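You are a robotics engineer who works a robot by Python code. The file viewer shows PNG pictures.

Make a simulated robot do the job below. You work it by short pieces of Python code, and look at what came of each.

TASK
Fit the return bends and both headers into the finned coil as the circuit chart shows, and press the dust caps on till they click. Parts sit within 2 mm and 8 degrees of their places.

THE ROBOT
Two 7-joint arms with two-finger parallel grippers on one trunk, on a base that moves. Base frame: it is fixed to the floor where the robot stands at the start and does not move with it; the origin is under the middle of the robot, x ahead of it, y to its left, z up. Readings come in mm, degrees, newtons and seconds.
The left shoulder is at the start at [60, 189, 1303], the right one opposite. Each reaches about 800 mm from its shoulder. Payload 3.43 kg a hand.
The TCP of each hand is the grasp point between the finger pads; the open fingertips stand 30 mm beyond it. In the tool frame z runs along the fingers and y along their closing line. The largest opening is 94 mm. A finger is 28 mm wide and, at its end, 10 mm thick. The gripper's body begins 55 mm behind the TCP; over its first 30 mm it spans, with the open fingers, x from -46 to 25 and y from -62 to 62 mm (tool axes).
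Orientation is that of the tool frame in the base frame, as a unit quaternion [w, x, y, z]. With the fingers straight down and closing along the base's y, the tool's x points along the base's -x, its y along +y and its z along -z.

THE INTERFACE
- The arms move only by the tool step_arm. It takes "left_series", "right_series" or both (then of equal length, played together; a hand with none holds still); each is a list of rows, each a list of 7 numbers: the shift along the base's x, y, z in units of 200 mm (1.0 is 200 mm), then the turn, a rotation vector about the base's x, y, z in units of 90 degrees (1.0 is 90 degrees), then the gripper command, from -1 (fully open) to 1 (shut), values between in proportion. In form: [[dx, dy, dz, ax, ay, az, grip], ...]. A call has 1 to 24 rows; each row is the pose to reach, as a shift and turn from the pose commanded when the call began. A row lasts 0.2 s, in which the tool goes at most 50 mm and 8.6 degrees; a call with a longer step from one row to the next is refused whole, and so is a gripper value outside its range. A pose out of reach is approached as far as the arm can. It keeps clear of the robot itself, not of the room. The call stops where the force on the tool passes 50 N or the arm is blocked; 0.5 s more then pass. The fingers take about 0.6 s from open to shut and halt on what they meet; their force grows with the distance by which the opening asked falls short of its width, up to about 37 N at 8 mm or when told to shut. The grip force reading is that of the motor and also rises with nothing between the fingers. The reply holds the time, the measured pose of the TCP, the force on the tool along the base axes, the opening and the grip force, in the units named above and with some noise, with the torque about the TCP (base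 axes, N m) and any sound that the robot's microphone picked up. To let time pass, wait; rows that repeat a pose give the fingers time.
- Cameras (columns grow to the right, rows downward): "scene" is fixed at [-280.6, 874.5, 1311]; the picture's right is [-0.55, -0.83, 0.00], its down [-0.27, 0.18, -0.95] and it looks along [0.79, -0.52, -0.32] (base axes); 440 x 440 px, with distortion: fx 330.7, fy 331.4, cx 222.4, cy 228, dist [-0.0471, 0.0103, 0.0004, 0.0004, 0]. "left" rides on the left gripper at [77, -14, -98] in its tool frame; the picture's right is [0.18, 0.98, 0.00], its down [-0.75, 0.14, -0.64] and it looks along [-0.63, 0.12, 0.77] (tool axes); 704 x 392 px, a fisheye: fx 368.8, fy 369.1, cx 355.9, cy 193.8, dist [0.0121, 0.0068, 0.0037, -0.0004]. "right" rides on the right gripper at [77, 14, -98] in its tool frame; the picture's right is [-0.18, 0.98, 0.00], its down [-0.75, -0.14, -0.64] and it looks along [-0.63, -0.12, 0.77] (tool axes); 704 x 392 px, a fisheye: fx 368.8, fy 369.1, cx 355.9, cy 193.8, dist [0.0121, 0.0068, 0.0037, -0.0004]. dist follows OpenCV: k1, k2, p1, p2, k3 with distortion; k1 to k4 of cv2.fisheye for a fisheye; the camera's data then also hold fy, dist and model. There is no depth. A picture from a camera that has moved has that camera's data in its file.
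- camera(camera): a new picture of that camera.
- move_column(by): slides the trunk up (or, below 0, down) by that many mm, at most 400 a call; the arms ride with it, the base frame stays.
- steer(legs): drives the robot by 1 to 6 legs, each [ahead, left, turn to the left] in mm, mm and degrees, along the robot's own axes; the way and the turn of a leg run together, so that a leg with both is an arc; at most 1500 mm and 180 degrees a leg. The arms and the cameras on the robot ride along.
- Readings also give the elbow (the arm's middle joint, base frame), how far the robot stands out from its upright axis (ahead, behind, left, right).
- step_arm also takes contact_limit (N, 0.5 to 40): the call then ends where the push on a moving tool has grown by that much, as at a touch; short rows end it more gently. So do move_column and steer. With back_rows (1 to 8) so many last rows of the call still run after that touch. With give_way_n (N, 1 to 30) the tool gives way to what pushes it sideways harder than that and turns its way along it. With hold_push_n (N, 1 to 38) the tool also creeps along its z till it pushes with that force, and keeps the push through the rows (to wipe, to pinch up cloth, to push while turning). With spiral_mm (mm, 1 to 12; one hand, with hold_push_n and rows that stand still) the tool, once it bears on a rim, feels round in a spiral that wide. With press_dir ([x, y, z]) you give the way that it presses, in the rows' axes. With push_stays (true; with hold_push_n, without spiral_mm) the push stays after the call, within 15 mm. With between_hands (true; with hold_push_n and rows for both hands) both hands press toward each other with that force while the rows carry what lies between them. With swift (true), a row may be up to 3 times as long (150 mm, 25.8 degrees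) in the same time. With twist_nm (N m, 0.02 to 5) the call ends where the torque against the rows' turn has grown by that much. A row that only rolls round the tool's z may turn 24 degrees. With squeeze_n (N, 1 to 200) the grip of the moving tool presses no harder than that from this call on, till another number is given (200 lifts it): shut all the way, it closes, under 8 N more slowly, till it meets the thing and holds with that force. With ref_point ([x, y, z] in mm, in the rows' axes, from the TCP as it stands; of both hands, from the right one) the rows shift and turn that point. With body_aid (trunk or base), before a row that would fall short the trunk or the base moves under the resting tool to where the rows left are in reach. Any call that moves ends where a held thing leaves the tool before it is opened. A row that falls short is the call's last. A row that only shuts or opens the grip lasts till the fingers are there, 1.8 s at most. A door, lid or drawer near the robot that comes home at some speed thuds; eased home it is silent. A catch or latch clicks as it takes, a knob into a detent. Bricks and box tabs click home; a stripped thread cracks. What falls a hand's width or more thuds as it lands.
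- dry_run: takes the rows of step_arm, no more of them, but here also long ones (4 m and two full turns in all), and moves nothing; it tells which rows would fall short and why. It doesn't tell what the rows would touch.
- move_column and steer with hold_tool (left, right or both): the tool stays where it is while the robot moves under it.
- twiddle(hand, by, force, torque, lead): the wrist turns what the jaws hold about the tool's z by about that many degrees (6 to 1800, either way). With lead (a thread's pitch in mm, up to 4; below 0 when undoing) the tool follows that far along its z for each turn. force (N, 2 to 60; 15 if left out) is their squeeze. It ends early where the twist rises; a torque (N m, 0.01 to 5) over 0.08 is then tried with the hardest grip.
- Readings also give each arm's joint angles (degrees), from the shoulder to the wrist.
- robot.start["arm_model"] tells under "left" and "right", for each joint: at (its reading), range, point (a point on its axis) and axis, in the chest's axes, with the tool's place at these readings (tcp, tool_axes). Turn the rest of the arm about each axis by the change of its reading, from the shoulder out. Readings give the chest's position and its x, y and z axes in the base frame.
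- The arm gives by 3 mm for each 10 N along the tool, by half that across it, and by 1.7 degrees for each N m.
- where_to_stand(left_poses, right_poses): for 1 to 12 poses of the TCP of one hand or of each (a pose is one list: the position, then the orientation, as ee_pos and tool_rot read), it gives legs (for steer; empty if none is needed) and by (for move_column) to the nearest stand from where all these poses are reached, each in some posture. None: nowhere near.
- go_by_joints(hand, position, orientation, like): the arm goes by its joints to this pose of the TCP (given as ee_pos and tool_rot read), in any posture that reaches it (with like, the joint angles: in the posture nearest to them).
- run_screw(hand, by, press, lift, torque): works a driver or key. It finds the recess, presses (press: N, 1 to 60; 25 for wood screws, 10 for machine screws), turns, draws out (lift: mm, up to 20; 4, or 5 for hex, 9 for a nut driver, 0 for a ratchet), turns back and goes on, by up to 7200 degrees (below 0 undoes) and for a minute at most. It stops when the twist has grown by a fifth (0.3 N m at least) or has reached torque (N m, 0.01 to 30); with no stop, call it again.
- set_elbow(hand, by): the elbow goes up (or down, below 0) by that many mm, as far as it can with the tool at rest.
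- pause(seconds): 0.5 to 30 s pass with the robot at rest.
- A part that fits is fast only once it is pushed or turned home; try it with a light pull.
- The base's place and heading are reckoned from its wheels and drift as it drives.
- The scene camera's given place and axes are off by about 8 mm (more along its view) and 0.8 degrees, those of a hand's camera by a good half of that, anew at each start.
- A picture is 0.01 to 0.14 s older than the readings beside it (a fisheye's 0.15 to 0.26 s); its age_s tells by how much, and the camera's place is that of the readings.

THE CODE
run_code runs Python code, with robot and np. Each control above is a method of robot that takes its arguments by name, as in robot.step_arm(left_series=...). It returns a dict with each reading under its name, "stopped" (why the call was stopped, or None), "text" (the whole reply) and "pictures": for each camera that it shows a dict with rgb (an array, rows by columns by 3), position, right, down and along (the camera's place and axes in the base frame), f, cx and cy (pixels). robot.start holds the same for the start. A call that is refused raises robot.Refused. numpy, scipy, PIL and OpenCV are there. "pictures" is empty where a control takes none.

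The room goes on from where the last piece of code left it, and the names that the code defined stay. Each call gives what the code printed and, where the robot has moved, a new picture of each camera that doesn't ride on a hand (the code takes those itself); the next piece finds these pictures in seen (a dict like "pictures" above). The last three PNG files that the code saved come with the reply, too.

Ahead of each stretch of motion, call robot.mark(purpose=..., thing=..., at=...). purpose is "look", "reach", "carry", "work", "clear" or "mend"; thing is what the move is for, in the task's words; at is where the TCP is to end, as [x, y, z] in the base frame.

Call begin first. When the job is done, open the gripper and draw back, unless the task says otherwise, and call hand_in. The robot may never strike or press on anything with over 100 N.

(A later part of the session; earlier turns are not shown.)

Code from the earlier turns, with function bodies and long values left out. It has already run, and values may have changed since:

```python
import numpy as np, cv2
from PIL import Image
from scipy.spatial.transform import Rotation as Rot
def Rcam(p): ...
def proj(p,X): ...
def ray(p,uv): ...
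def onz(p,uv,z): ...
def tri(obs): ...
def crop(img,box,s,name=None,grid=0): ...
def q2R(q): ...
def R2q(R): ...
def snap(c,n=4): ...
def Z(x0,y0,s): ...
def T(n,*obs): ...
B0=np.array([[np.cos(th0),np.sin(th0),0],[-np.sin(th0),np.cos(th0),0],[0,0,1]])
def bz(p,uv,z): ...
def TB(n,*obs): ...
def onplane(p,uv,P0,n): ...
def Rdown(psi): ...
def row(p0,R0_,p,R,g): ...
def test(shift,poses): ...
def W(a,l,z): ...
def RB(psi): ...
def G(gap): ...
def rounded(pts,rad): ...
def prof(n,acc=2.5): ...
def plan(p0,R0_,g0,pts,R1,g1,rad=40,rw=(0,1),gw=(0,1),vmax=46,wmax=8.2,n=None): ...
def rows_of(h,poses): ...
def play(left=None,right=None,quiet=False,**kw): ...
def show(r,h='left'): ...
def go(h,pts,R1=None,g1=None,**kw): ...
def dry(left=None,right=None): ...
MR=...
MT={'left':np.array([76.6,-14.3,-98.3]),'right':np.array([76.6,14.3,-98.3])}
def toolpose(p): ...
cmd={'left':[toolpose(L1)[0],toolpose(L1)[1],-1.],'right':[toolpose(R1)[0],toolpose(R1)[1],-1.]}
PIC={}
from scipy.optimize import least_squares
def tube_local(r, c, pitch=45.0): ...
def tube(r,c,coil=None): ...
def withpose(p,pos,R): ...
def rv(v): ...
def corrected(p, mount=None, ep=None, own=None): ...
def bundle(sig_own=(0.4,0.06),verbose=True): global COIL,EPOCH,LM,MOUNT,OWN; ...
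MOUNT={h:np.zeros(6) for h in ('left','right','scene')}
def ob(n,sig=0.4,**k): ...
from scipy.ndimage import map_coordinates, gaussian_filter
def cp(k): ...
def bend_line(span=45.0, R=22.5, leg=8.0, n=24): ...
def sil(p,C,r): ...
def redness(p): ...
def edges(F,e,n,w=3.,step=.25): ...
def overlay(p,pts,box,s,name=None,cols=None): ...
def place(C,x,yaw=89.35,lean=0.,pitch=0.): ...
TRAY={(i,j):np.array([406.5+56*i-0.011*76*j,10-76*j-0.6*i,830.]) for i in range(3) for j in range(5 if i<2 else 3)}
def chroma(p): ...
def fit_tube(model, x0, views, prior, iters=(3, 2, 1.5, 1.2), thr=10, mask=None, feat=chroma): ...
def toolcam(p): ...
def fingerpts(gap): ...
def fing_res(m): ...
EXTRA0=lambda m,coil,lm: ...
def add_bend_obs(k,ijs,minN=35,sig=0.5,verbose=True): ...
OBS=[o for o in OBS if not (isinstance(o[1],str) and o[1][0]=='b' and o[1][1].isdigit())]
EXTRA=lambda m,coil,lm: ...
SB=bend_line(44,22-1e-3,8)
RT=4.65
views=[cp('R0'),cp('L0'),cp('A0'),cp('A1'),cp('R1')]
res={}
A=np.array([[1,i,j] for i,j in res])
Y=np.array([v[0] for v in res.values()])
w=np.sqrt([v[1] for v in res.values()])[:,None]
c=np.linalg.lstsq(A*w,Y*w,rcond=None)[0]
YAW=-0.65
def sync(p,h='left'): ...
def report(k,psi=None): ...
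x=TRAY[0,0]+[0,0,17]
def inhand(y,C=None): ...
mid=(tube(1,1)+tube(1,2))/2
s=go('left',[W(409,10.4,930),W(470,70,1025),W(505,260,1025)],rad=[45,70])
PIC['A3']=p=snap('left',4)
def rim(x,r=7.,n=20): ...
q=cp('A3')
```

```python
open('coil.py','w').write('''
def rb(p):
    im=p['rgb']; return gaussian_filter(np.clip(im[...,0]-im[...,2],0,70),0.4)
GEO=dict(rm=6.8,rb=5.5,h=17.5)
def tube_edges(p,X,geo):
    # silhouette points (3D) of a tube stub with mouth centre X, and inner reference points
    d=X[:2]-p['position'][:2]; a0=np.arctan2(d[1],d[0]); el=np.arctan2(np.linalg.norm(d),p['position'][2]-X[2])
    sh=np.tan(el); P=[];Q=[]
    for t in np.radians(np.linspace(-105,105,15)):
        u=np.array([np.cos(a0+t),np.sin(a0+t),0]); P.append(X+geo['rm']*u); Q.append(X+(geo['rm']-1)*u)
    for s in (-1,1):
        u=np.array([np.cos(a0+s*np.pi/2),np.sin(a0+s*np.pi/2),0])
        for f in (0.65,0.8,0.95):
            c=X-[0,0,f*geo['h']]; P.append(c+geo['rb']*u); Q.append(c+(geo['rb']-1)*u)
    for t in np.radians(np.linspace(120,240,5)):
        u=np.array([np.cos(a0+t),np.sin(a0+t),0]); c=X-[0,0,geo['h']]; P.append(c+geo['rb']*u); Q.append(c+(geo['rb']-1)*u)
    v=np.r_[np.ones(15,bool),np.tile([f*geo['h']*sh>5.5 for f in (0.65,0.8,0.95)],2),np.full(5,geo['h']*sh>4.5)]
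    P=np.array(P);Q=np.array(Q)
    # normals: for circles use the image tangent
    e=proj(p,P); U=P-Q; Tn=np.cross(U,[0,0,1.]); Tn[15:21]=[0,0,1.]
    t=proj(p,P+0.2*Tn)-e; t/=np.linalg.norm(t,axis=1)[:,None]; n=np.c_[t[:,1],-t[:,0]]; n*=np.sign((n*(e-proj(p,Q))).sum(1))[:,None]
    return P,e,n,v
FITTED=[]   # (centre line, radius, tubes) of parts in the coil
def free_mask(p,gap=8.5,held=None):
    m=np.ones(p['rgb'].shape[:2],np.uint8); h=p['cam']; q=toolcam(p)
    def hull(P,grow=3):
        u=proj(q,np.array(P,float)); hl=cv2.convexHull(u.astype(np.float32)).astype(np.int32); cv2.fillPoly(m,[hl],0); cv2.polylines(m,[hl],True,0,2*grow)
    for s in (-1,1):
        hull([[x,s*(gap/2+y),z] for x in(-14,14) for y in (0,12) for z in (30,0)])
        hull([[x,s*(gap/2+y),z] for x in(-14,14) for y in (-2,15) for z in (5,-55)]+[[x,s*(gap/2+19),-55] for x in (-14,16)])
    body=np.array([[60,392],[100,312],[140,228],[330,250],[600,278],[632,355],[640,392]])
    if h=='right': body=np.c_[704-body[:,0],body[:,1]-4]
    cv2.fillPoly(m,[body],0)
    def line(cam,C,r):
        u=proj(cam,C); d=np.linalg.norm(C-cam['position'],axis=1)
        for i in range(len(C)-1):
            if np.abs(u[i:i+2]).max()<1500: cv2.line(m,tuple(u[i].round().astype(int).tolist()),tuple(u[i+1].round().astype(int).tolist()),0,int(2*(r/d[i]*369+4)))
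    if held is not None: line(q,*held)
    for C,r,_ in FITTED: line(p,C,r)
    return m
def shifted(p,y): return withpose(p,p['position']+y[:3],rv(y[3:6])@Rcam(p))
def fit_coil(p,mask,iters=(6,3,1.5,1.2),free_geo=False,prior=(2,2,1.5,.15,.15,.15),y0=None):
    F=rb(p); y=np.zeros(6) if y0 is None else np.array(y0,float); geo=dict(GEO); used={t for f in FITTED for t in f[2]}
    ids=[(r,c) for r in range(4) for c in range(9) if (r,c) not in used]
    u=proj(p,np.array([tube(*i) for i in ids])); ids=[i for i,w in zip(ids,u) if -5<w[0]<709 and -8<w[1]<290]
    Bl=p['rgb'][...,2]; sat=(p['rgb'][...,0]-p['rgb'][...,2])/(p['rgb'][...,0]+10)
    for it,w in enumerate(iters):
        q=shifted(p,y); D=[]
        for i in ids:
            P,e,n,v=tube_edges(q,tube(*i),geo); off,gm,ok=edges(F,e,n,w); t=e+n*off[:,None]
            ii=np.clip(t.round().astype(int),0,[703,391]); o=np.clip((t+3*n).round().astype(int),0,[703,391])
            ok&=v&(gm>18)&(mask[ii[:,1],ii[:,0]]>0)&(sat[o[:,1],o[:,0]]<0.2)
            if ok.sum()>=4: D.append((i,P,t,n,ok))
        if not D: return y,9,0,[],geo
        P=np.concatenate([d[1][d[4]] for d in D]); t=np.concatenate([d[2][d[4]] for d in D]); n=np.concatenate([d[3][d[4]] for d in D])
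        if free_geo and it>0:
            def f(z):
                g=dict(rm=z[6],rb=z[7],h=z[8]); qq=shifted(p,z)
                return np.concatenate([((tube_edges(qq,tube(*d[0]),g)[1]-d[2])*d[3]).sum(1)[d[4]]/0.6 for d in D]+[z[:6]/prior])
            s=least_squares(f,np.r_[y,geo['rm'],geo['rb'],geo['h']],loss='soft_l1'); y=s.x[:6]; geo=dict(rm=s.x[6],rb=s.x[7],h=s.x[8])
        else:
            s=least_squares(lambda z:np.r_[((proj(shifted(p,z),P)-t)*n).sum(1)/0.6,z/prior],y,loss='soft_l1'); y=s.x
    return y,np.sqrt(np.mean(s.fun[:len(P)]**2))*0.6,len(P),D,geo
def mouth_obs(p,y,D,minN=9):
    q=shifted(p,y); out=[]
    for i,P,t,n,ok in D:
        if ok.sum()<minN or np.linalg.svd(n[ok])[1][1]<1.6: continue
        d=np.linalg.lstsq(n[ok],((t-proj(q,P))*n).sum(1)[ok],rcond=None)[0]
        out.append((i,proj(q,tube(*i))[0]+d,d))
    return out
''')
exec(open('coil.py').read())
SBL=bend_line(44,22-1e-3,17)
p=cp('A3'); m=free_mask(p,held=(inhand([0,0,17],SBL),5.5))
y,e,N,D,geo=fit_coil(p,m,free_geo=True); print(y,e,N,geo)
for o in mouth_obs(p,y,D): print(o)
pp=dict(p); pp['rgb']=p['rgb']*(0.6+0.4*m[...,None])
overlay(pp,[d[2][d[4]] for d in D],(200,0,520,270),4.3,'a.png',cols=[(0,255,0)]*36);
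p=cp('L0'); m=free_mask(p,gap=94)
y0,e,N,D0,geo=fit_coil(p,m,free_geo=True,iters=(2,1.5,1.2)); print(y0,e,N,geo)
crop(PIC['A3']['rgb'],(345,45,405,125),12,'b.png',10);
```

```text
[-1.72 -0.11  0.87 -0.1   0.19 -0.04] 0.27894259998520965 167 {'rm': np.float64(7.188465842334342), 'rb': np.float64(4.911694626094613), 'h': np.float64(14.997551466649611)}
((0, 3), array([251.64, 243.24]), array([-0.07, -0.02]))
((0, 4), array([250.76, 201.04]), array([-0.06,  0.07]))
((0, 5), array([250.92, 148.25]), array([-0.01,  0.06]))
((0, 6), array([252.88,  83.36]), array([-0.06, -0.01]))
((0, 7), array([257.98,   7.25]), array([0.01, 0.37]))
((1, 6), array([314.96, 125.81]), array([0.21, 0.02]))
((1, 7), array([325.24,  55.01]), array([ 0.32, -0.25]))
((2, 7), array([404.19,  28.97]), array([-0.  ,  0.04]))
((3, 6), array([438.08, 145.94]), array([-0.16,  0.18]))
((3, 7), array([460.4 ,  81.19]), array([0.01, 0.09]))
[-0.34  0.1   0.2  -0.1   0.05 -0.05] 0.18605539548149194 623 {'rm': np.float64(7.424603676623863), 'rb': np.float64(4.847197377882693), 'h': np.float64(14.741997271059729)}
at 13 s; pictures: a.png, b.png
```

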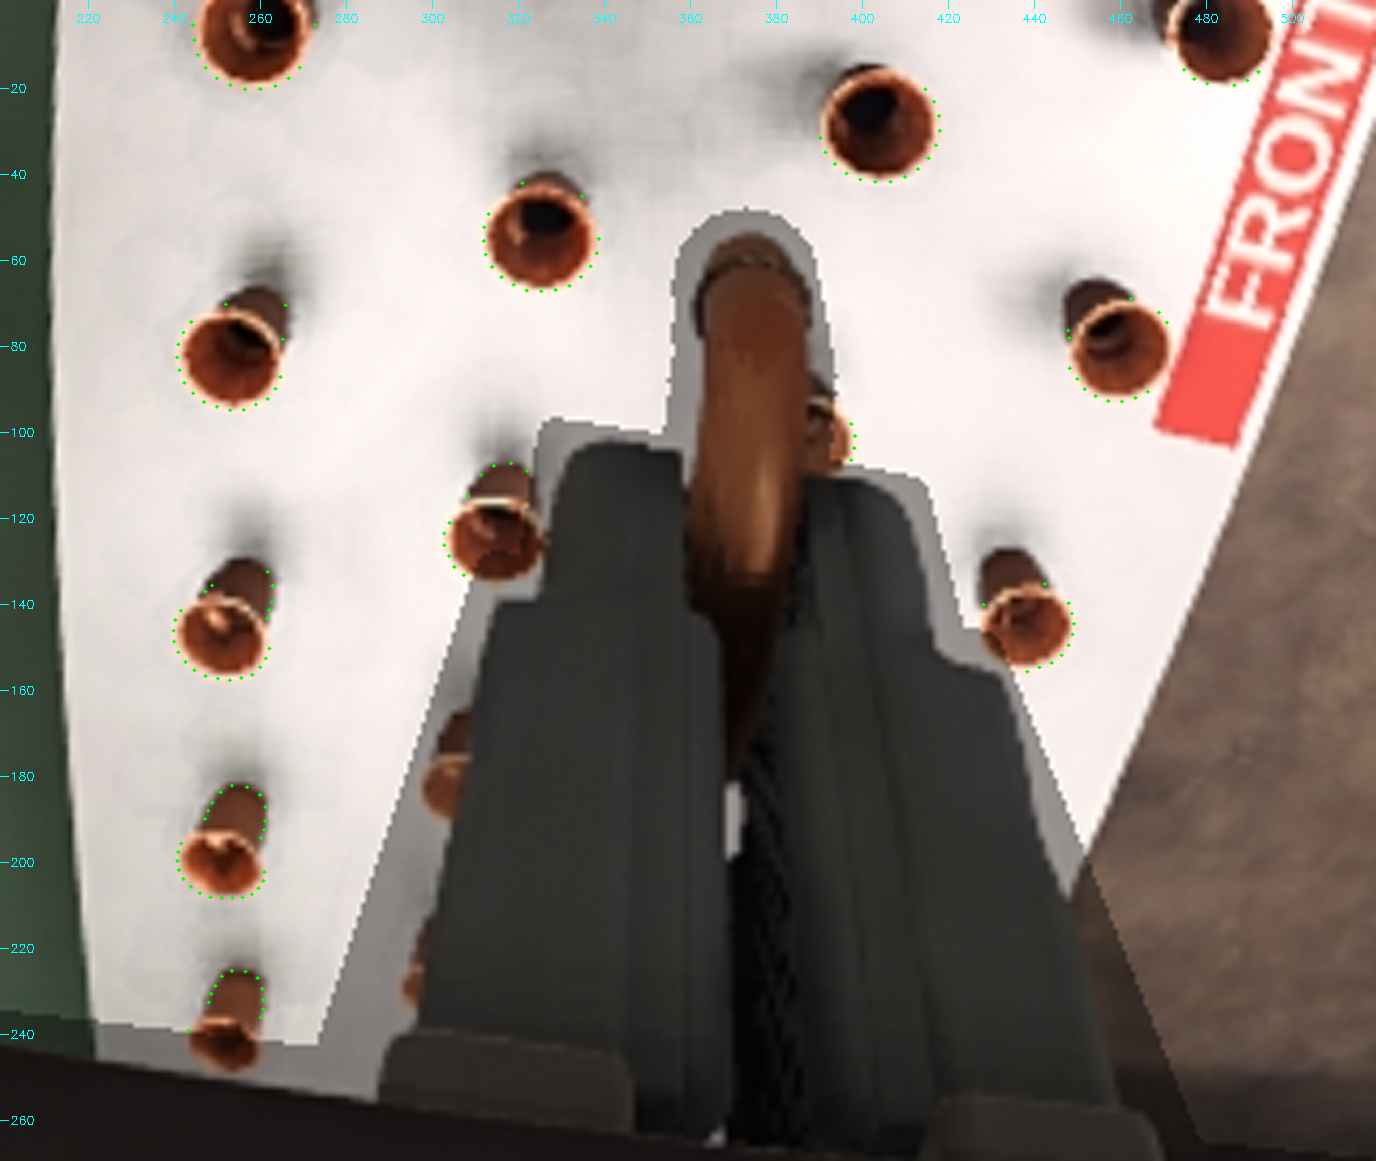

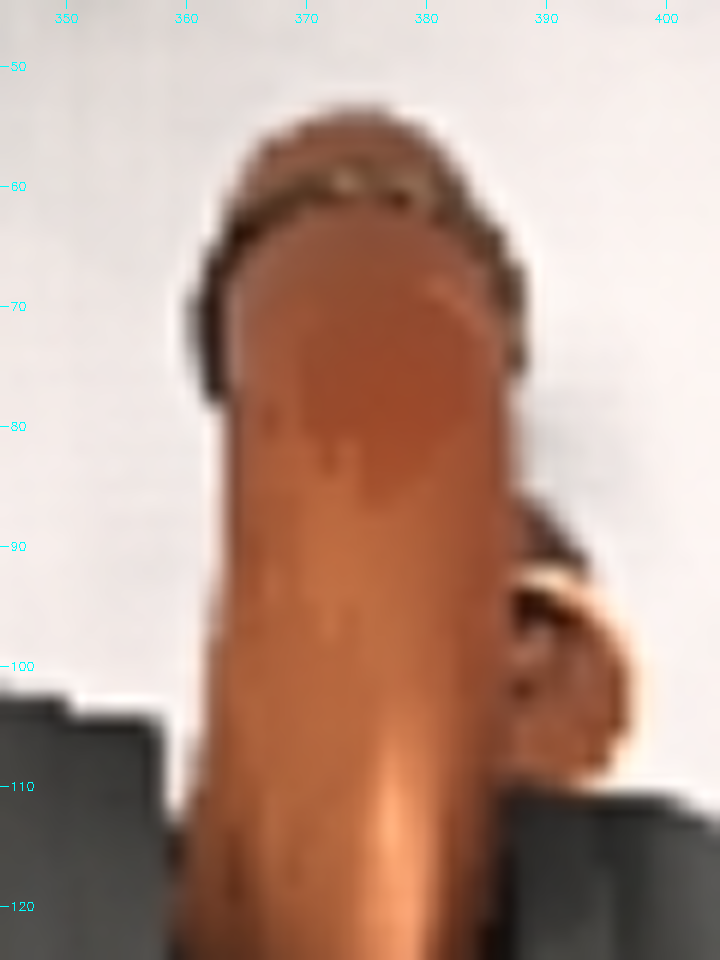

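```python
GEO.update(rm=7.1,rb=4.9,h=15.)
OBS=[o for o in OBS if not (o[0]=='L0' and not isinstance(o[1],str))]
for i,uv,d in mouth_obs(cp('L0'),y0,D0): OBS.append(('L0',i,uv,0.3))
for i,uv,d in mouth_obs(cp('A3'),y,D): OBS.append(('A3',i,uv,0.3))
PS=0.3
bundle(sig_own=(0.6,0.1)); print(fing_res(MOUNT))
def leg_pts(q,y,span=44.,L=39.,Rb=22.,r=4.6):
    # y: x,y of the crown in the tool, z of the crown; edge points of the near leg's end and of the tube's sides
    X=np.array([y[0]+span/2,y[1],y[2]+L]); d=q['position'][:2]-X[:2]; a0=np.arctan2(d[1],d[0]); t=a0+np.radians(np.linspace(-55,55,15))
    U=np.c_[np.cos(t),np.sin(t),0*t]; P=X+r*U; e=proj(q,P); n=proj(q,P+U*.3)-e; n/=np.linalg.norm(n,axis=1)[:,None]
    C=inhand(y[:3],bend_line(span,Rb-1e-3,L-Rb,n=40)); sel=(C[:,0]-y[0]>span/2-6)&(C[:,2]-y[2]<L-14)
    e2,n2,_=sil(q,C,4.7); sel=np.r_[sel,sel]
    return np.r_[e,e2[sel]],np.r_[n,n2[sel]]
def fit_leg(p,F,z=17.,iters=(6,3,1.5,1.2),thr=8,**kw):
    q=toolcam(p); y=np.zeros(2)
    for w in iters:
        e,n=leg_pts(q,[*y,z],**kw); off,gm,ok=edges(F,e,n,w); ok&=gm>thr; t=e+n*off[:,None]
        s=least_squares(lambda v:np.r_[((leg_pts(q,[*v,z],**kw)[0]-t)*n).sum(1)[ok]/.5,v/[4,1]],y,loss='soft_l1'); y=s.x
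    return y,np.sqrt(np.mean(s.fun[:-2]**2))*.5,ok[:15].sum(),ok[15:].sum(),t[ok]
def redf(p): im=p['rgb']; return gaussian_filter(np.log((im[...,0]+8)/(im[...,1]+8))*40+np.log(im[...,0]+8)*15,0.4)
o=[]
for k,F in (('A3',255-PIC['A3']['rgb'][...,2]),('A3',chroma(PIC['A3'])),('A2',chroma(PIC['A2'])),('A2',redf(PIC['A2']))):
    y_,e,n1,n2,t=fit_leg(PIC[k],F,thr=5); print(k,y_,e,n1,n2); o.append(overlay(PIC[k],[t,leg_pts(toolcam(PIC[k]),[*y_,17])[0]],(355,45,395,125),9))
Image.fromarray(np.hstack(o)).save('a.png')
```

```text
left [-2.91 -1.24  1.08  0.49  0.51  0.57] +- [0.38 0.28 0.46 0.08 0.09 0.13]
right [ 0.95 -0.31 -0.09  0.5  -0.2  -0.01] +- [0.76 0.44 0.96 0.12 0.13 0.14]
scene [ 1.01 -7.37  1.13 -0.74  0.21 -0.27] +- [2.99 2.9  2.73 0.14 0.21 0.16]
coil [564.38 184.51 930.21  -0.77  44.21] +- [0.53 0.59 0.87 0.13 0.13] epochs {0: array([-1.82, -0.72, -0.05])}
A0 19 rms 0.21 max 0.52 yel [ 0.14 -0.03  0.23 -0.01 -0.03 -0.04]
A1 7 rms 0.20 max 0.32 flangeF [ 0.52  0.41 -0.09  0.01 -0.02 -0.02]
A2 1 rms 0.06 max 0.09 sNL [-0.4   0.04 -0.01  0.    0.03  0.02]
A3 10 rms 0.16 max 0.34 (1, 7) [-0.37  0.21  0.55 -0.02  0.1   0.  ]
L0 43 rms 0.17 max 0.56 pf1 [ 0.05  0.58 -0.02 -0.01 -0.02 -0.01]
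L1 11 rms 0.26 max 0.60 stubThick [ 0.02 -0.4  -0.73 -0.08  0.04 -0.  ]
R0 20 rms 0.40 max 1.03 cFR [-0.09 -0.6   0.03 -0.05 -0.04 -0.03]
R1 12 rms 0.21 max 0.54 stubThick [ 0.13 -0.13 -0.04 -0.04  0.03  0.  ]
S0 22 rms 0.18 max 0.64 cNR None
[-0.47  0.11  0.02 -0.62  0.03 -0.19  0.3  -0.13  0.39 -0.58]
A3 [0.44 0.28] 0.2348272617482937 15 16
A3 [0.32 0.31] 0.2913445939668339 15 18
A2 [0.64 0.29] 0.2837731867991687 14 20
A2 [0.57 0.24] 0.23337594793302527 14 19
at 13 s; pictures: a.png
```

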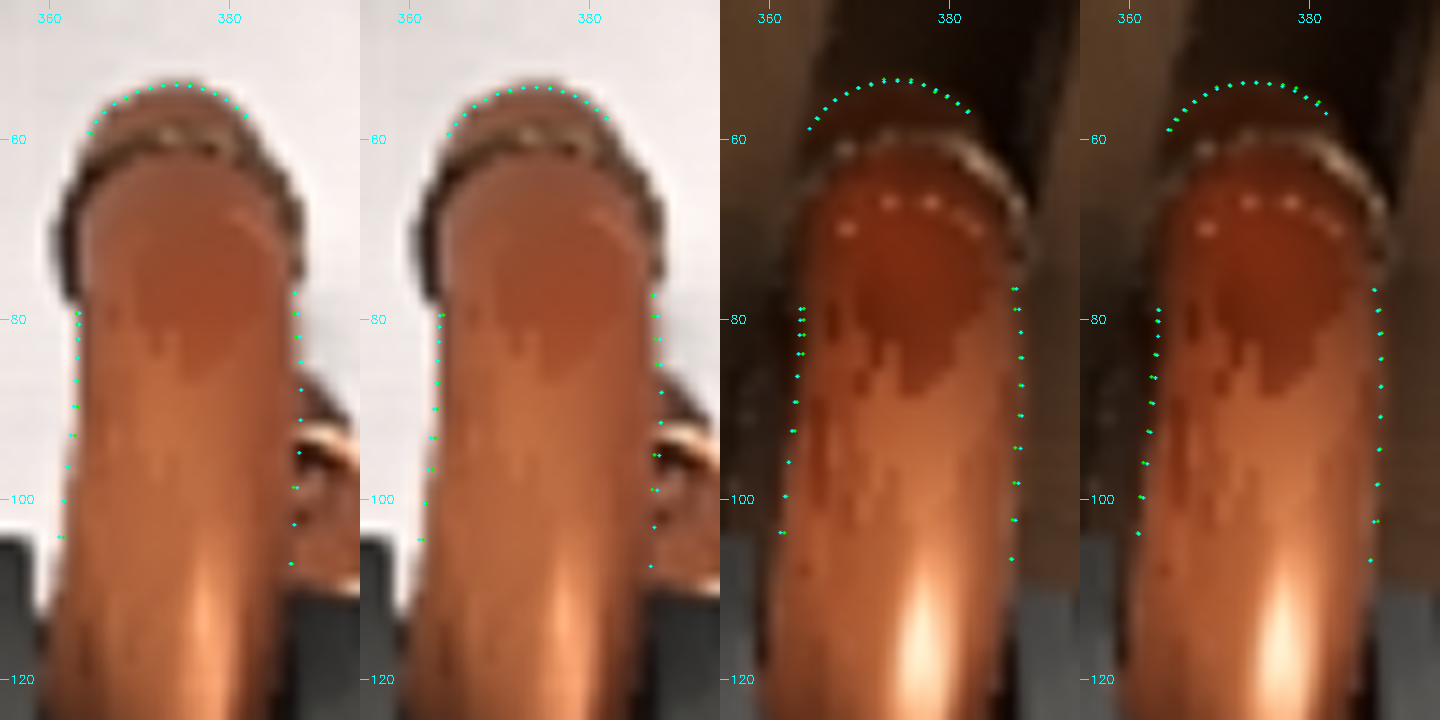

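```python
def true_tool(q):
    # tool pose (bench axes) from a picture whose camera pose is corrected
    h=q['cam']; m=MOUNT[h]; R=Rcam(q)@(rv(m[3:])@MR[h]).T; return q['position']-R@(MT[h]+m[:3]),R
def target(t1,t2,psi):
    a,b=tube(*t1),tube(*t2); d=a-b; az=np.degrees(np.arctan2(d[1],d[0]))
    az=psi+((az-psi+90)%180-90); return (a+b)/2,az
def hover_pose(t1,t2,psi,ih,L,gapz):
    m,az=target(t1,t2,psi); R=Rdown(az); return m-R@np.array([ih[0],ih[1],ih[2]+L])+[0,0,gapz],az
def measure(k,t1,t2,psi,ih,C=None,L=39.,gap=8.5,img=None,span=44.2,iters=(7,4,2,1.2,1.2)):
    p=corrected(PIC[k]); C=SBL if C is None else C
    m=free_mask(p,gap=gap,held=(inhand(ih,C),5.8)); y,e,N,D,_=fit_coil(p,m,iters=iters)
    q=shifted(p,y); t,R=true_tool(q); mid,az=target(t1,t2,psi)
    tip=t+R@np.array([ih[0],ih[1],ih[2]+L]); rot=Rot.from_matrix(Rdown(az)@R.T).as_rotvec(degrees=True)
    print(k,'fit',y,'rms %.2f N %d tubes %d'%(e,N,len(D)),'| tips to mouths',mid-tip,'turn',rot)
    if img:
        pts=[np.concatenate([d[2][d[4]] for d in D]),np.r_[proj(q,rim(tube(*t1))),proj(q,rim(tube(*t2)))],leg_pts(toolcam(p),ih,span=span,L=L)[0][:15]]
        overlay(p,pts,(200,0,550,240),3.5,img)
    return dict(q=q,y=y,D=D,t=t,R=R,err=mid-tip,rot=rot,N=N,e=e,mid=mid,az=az,p=p)
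ih=np.array([0.42,0.28,17.]); job=((1,1),(1,2),270)
x,az=hover_pose(*job,ih,39,7); print(x,az)
t,R=true_tool(cp('A3')); cmd['left'][0]=B0.T@t
robot.mark(purpose="carry",thing="short return bend",at=list(W(x[0],x[1],x[2]-17)))
r=play(go('left',[W(x[0]-3,x[1]-25,1022),W(*x)],RB(az),rad=35))
PIC['A4']=snap('left',4); report('A4')
M=measure('A4',*job,ih,img='a.png')
```

```text
[530.55 494.86 993.21] 269.2288513970228
left t 15.4 pos [530.65 493.95 992.5 ] F [0.95 0.32 0.4 ] T [ 0.01  0.02 -0.02] gap 8.5 36.9 | stop: None ["left joints allow a turn about the tool's z of: [200.0, -140.0]"]
A4 tool [530.52 493.68 991.88] off cmd [-0.03 -1.17 -1.33] [0.03 0.14 0.12]
A4 fit [-1.75  1.49  0.51 -0.24  0.07 -0.15] rms 0.29 N 160 tubes 10 | tips to mouths [ 1.93  0.24 -5.91] turn [ 0.2  -0.22  0.02]
at 15 s; pictures: scene, a.png
```

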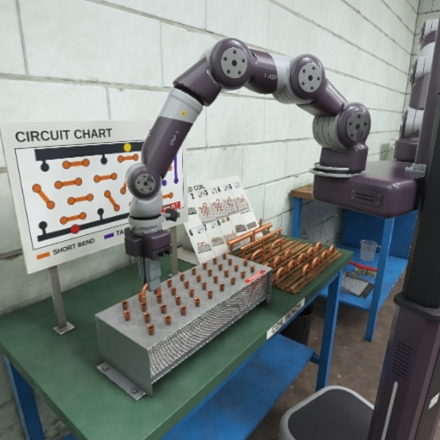

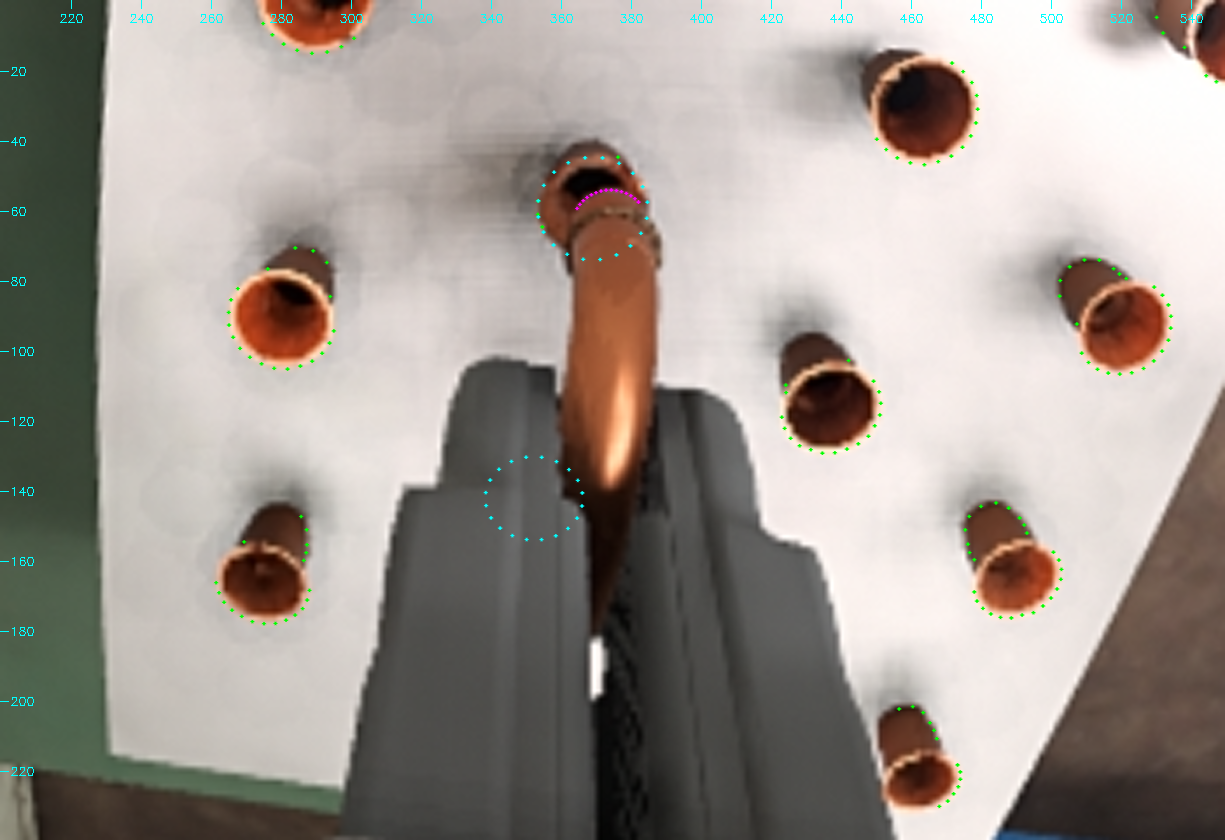

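```python
def rel(h,steps,rot=None,g=None):
    p0,R0_,g0=cmd[h]; R=R0_ if rot is None else Rot.from_rotvec(np.radians(B0.T@np.array(rot,float))).as_matrix()@R0_
    return [(p0+B0.T@np.array(s,float),R,g0 if g is None else g) for s in steps]
e=M['err']; z0=M['t'][2]+e[2]; print('tool z at first touch of mouths',z0)
robot.mark(purpose="work",thing="short return bend",at=list(W(M['t'][0]+e[0],M['t'][1]+e[1],z0-10)))
r=play(rel('left',[(e[0],e[1],z) for z in (-1.5,-4,-7,-10,-12.5,-15,-17,-19)],rot=[0,0,M['rot'][2]]),contact_limit=10)
PIC['A5']=snap('left',4); report('A5')
M=measure('A5',*job,ih,img='a.png')
```

```text
tool z at first touch of mouths 986.2017891991243
left t 17.9 pos [533.91 493.59 978.3 ] F [-2.09 -2.15  1.9 ] T [-0.03  0.12 -0.05] gap 8.5 37.3 | stop: stopped in row 8 (left hand): the force on the tool changed by as much as was asked; the commanded pose now lies on the row's line, as far along as the tool got ["left joints allow a turn about the tool's z of: [200.0, -140.0]", "stopped in row 8 (left hand): the force on the tool changed by as much as was asked; the commanded pose now lies on the row's line, as far along as the tool got"]
A5 tool [534.11 494.05 978.39] off cmd [0.2  0.45 0.09] [-0.2   0.22 -0.06]
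A5 fit [-2.71  0.78  0.19  0.01  0.1   0.  ] rms 0.30 N 162 tubes 9 | tips to mouths [-0.34  0.2   7.58] turn [ 0.19 -0.33  0.04]
at 18 s; pictures: scene, a.png
```

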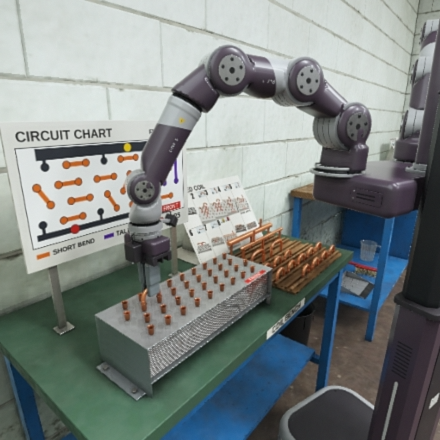

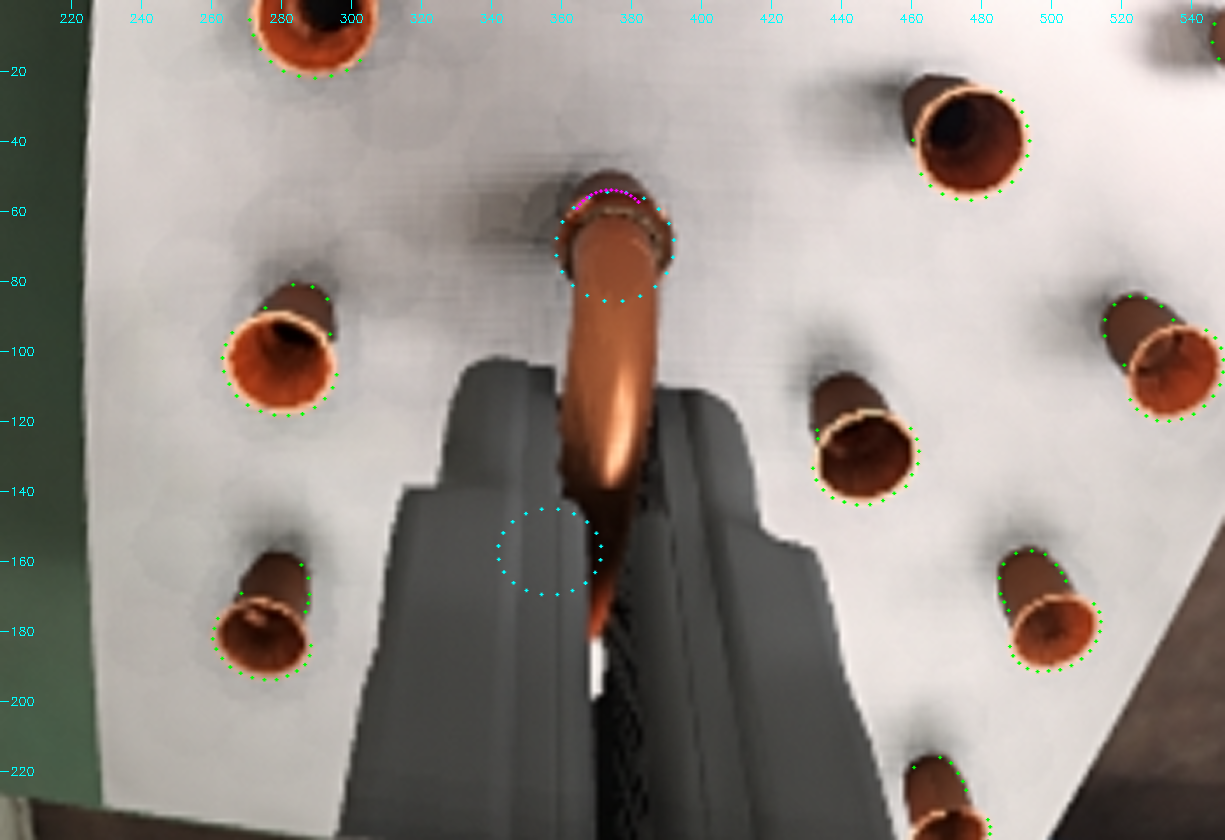

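```python
r=play(rel('left',[(0,0,0)]*6),hold_push_n=25)
PIC['A6']=snap('left',4); report('A6')
M=measure('A6',*job,ih,img='a.png')
crop(PIC['A6']['rgb'],(340,35,410,125),10,'b.png',10);
```

```text
left t 19.2 pos [533.94 493.37 978.  ] F [-2.88 -4.52 25.4 ] T [-0.2   0.16 -0.07] gap 8.5 36.7 | stop: None ["left joints allow a turn about the tool's z of: [200.0, -140.0]"]
A6 tool [533.64 493.49 978.41] off cmd [-0.27 -0.11  0.11] [ 0.14  0.09 -0.07]
A6 fit [-2.47  1.15 -0.05 -0.01 -0.02 -0.  ] rms 0.29 N 160 tubes 9 | tips to mouths [-0.58  0.11  7.86] turn [-0.13 -0.08  0.05]
at 19 s; pictures: scene, a.png, b.png
```

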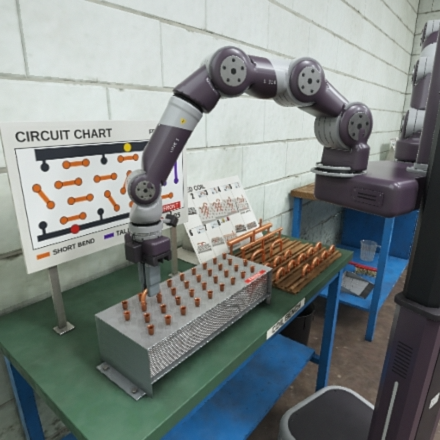

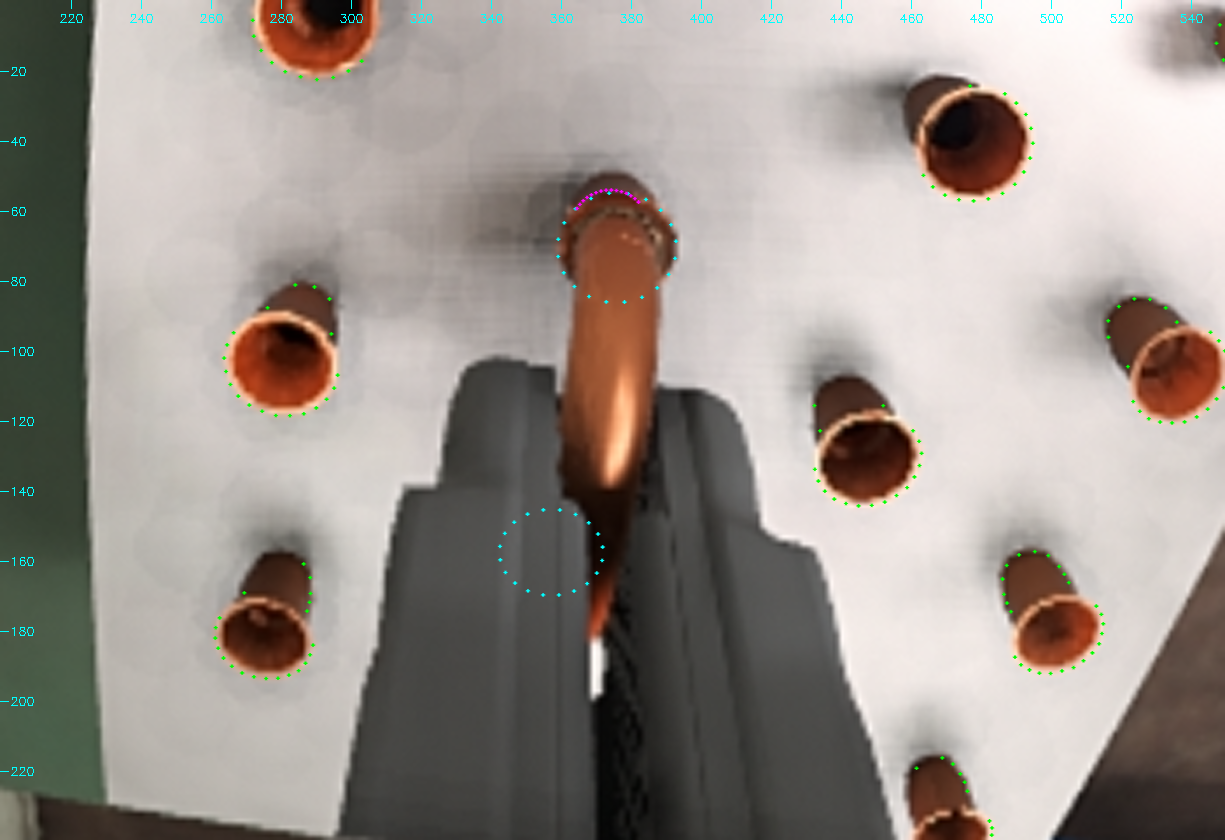

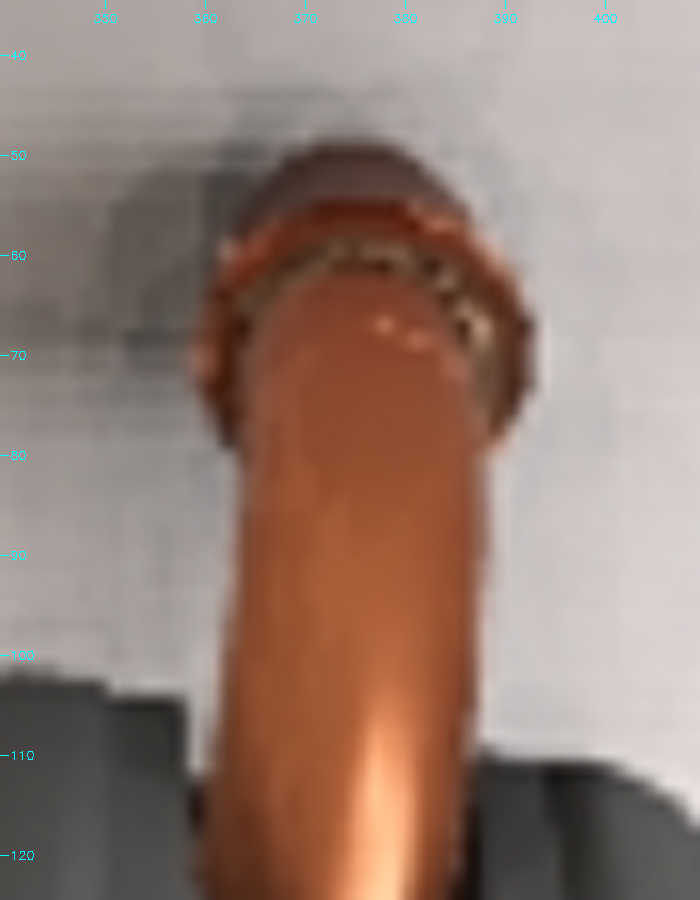

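```python
r=play(rel('left',[(0,0,2)]*4))
PIC['A7']=snap('left',4); report('A7')
M=measure('A7',*job,ih)
```

```text
left t 20.1 pos [533.94 493.37 978.1 ] F [-1.43 -3.   20.  ] T [-0.18  0.07 -0.06] gap 8.5 37.7 | stop: None ["left joints allow a turn about the tool's z of: [200.0, -140.0]"]
A7 tool [533.66 493.47 978.43] off cmd [-0.25 -0.12 -1.87] [ 0.17  0.01 -0.08]
A7 fit [-2.51  1.18 -0.08 -0.01  0.01 -0.01] rms 0.28 N 161 tubes 9 | tips to mouths [-0.59  0.07  7.88] turn [-0.15 -0.02  0.06]
at 20 s; pictures: scene
```

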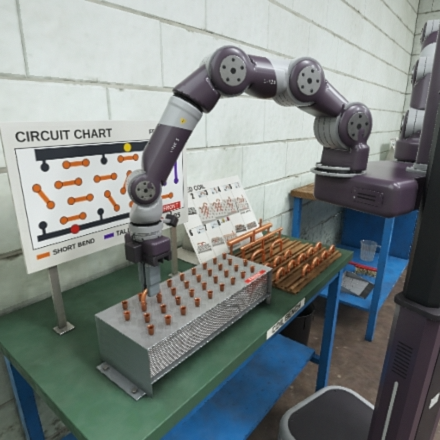

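```python
r=play(rel('left',[(0,0,5),(0,0,8.5)]+[(0,0,9.3)]*3))
PIC['A8']=snap('left',4); report('A8')
M=measure('A8',*job,ih)
```

```text
left t 21.2 pos [533.97 493.47 978.1 ] F [-1.55 -1.48  3.3 ] T [ 0.03  0.03 -0.07] gap 8.5 36.8 | stop: None ["left joints allow a turn about the tool's z of: [200.0, -140.0]"]
A8 tool [533.75 493.49 978.54] off cmd [ -0.16  -0.1  -11.06] [ 0.07  0.18 -0.07]
A8 fit [-2.44  1.18 -0.07 -0.01  0.   -0.  ] rms 0.29 N 159 tubes 9 | tips to mouths [-0.59  0.14  7.76] turn [-0.06 -0.18  0.05]
at 21 s; pictures: scene
```

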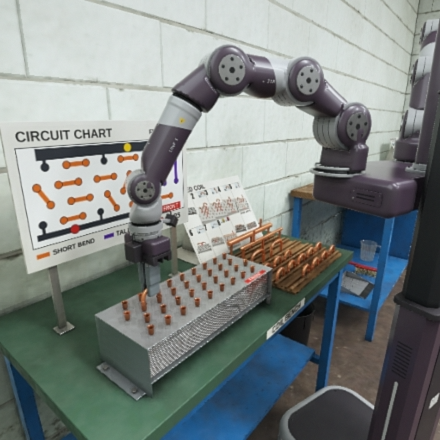

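```python
r=play(rel('left',[(0,0,4.5)]*4))
PIC['A9']=snap('left',4); report('A9')
M=measure('A9',*job,ih)
```

```text
left t 22.1 pos [533.25 494.13 983.5 ] F [-0.98 -1.36  0.3 ] T [-0.07  0.07 -0.01] gap 8.5 36.7 | stop: None ["left joints allow a turn about the tool's z of: [200.0, -140.0]"]
A9 tool [532.81 493.98 981.88] off cmd [ -1.1    0.38 -12.22] [-0.13  0.26  0.03]
A9 fit [-1.45  0.93 -0.3  -0.03  0.02 -0.05] rms 0.29 N 160 tubes 9 | tips to mouths [-0.58  0.15  4.65] turn [ 0.16 -0.28 -0.01]
at 22 s; pictures: scene
```

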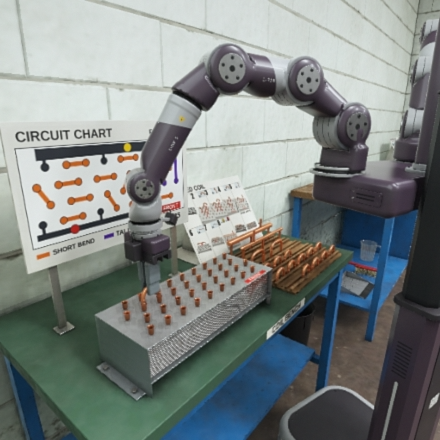

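```python
r=play(rel('left',[(-0.5,0.2,-3)]+[(-0.5,0.2,-4)]*7),hold_push_n=36)
PIC['A10']=snap('left',4); report('A10')
M=measure('A10',*job,ih)
Image.fromarray(np.hstack([crop(PIC[k]['rgb'],(340,35,410,190),6,None,10) for k in ('A6','A9','A10')])).save('a.png')
```

```text
left t 23.9 pos [533.85 494.04 979.2 ] F [-1.62 -7.05 34.8 ] T [-0.11  0.12 -0.08] gap 8.5 37.3 | stop: None ["left joints allow a turn about the tool's z of: [200.0, -140.0]"]
A10 tool [533.61 492.61 978.16] off cmd [  0.2   -1.18 -11.94] [ 0.51 -0.15  0.05]
A10 fit [-2.12  1.96  0.08 -0.06  0.01 -0.16] rms 0.30 N 159 tubes 9 | tips to mouths [-1.26 -0.1   8.04] turn [-0.46  0.14  0.09]
at 24 s; pictures: scene, a.png
```

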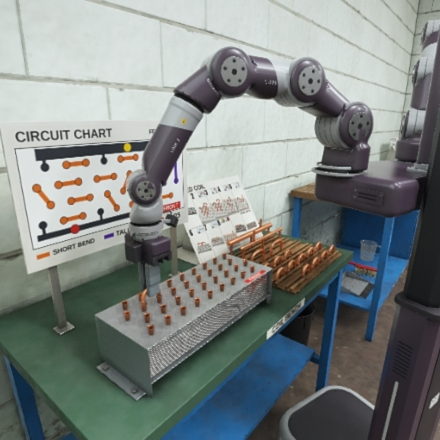

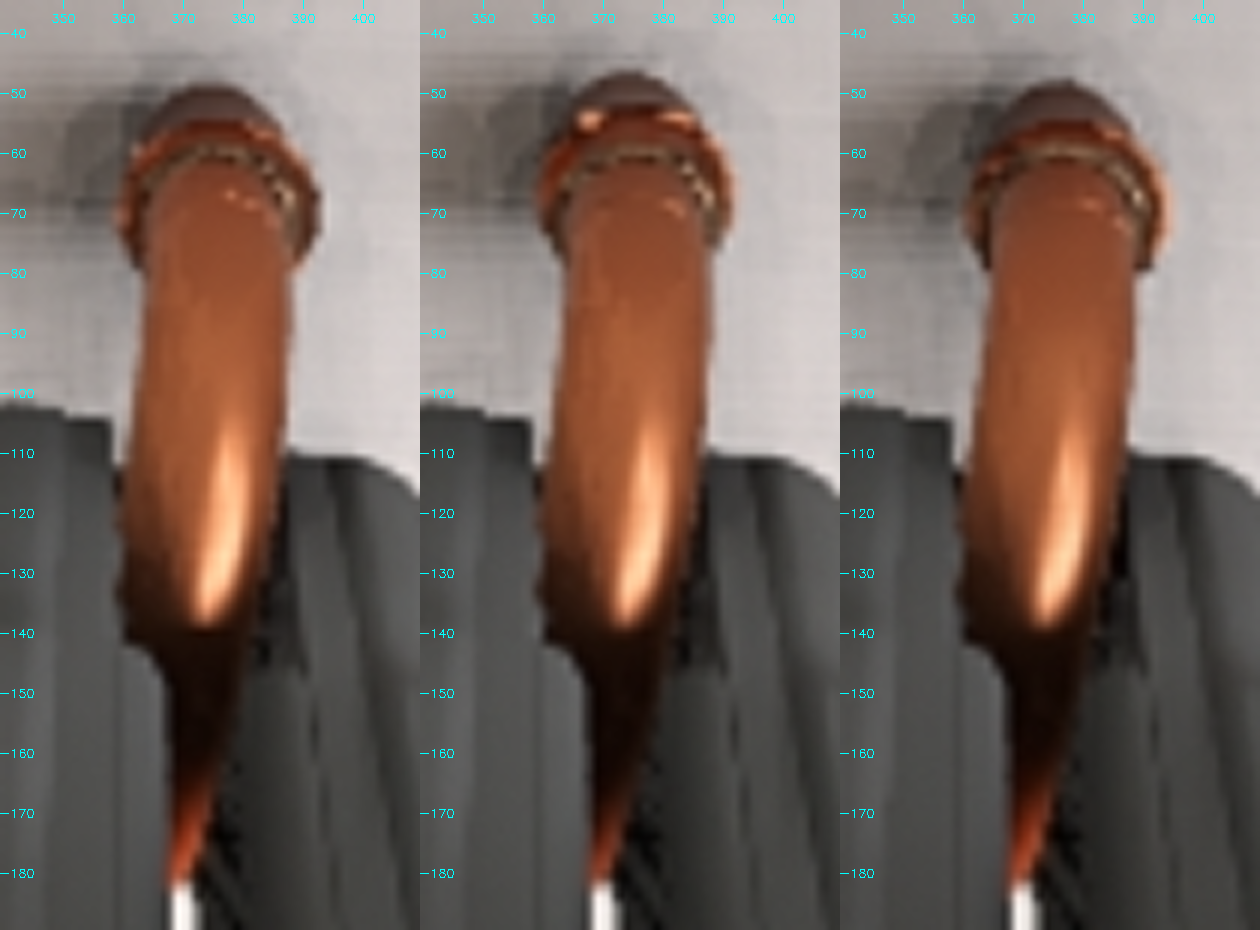

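```python
def add_fitted(t1,t2,C,L):
    m,az=target(t1,t2,270); FITTED.append((place(C,m+[0,0,L-8.],yaw=az),5.,(t1,t2)))
add_fitted((1,1),(1,2),SBL,39)
CORR=[(np.array([530,494.]),np.array([-2.0,1.2,0.2])),(np.array([505,260.]),np.array([-0.4,0.2,0.5]))]
sync(PIC['A10']); cmd['left'][0]=cmd['left'][0]-[0,0,16.5]; cmd['left'][1]=RB(M['az'])
robot.mark(purpose="clear",thing="short return bend",at=list(cmd['left'][0]+[0,0,16]))
s=rel('left',[(0,0,9),(0,0,15.5)]); s+=[(s[-1][0],s[-1][1],G(24))]
r=play(s)
def to_tray(x,ztr=1020,pre=0.,gap=28,psi=None):
    p=B0@cmd['left'][0]; psi=270+YAW if psi is None else psi
    pts=[W(p[0],p[1],ztr+5)]
    a_mid=max(478,0.5*(p[0]+x[0])) if x[1]>-100 else max(470,0.5*(p[0]+x[0]))
    pts+=[W(a_mid,110,ztr)]
    pts+=[W(x[0],x[1],x[2]+70),W(x[0],x[1],x[2]+pre)]
    return go('left',pts,RB(psi),G(gap),rad=[28,80,42],rw=(0.1,0.8),gw=(0.1,0.5))
x=TRAY[0,1]+[0.5,0,17]
robot.mark(purpose="reach",thing="short return bend",at=list(W(*x)))
s=to_tray(x,pre=22); print(len(s),dry(s))
r=play(s)
PIC['B0']=snap('left',4); report('B0')
p=corrected(PIC['B0']); overlay(p,[sil(p,place(SB,x),RT)[0] for x in TRAY.values()],(100,0,500,260),3.4,'a.png',cols=[(0,255,0)]*13);
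for ij in [(0,1),(1,1),(2,1),(1,0),(2,0)]:
    y,e,N,d=fit_tube(lambda y:(place(SB,y),RT),TRAY[ij],[p],[3,3,1],iters=(5,3,2,1.2,1.2)); print(ij,y-TRAY[ij],round(e,2),N)
```

```text
left t 25.0 pos [533.56 493.82 976.9 ] F [0.41 0.28 0.  ] T [-0.04  0.    0.01] gap 23.3 0.0 | stop: None ["left joints allow a turn about the tool's z of: [200.0, -140.0]"]
17 every row is in reach
left t 29.4 pos [407.8 -63.9 885.8] F [0.13 0.7  0.4 ] T [ 0.01  0.02 -0.01] gap 27.6 0.2 | stop: None ["left joints allow a turn about the tool's z of: [310.0, -20.0]"]
B0 tool [407.79 -64.55 886.03] off cmd [-0.96  0.9   0.56] [-0.07  0.15 -0.07]
(0, 1) [ 0.17 -0.27 -0.76] 0.22 26
(1, 1) [ 0.44  0.75 -0.39] 0.18 33
(2, 1) [ 0.89  0.53 -0.75] 0.16 66
(1, 0) [ 0.73  1.37 -0.47] 0.24 34
(2, 0) [ 1.19  1.07 -0.82] 0.17 52
at 29 s; pictures: scene, a.png
```

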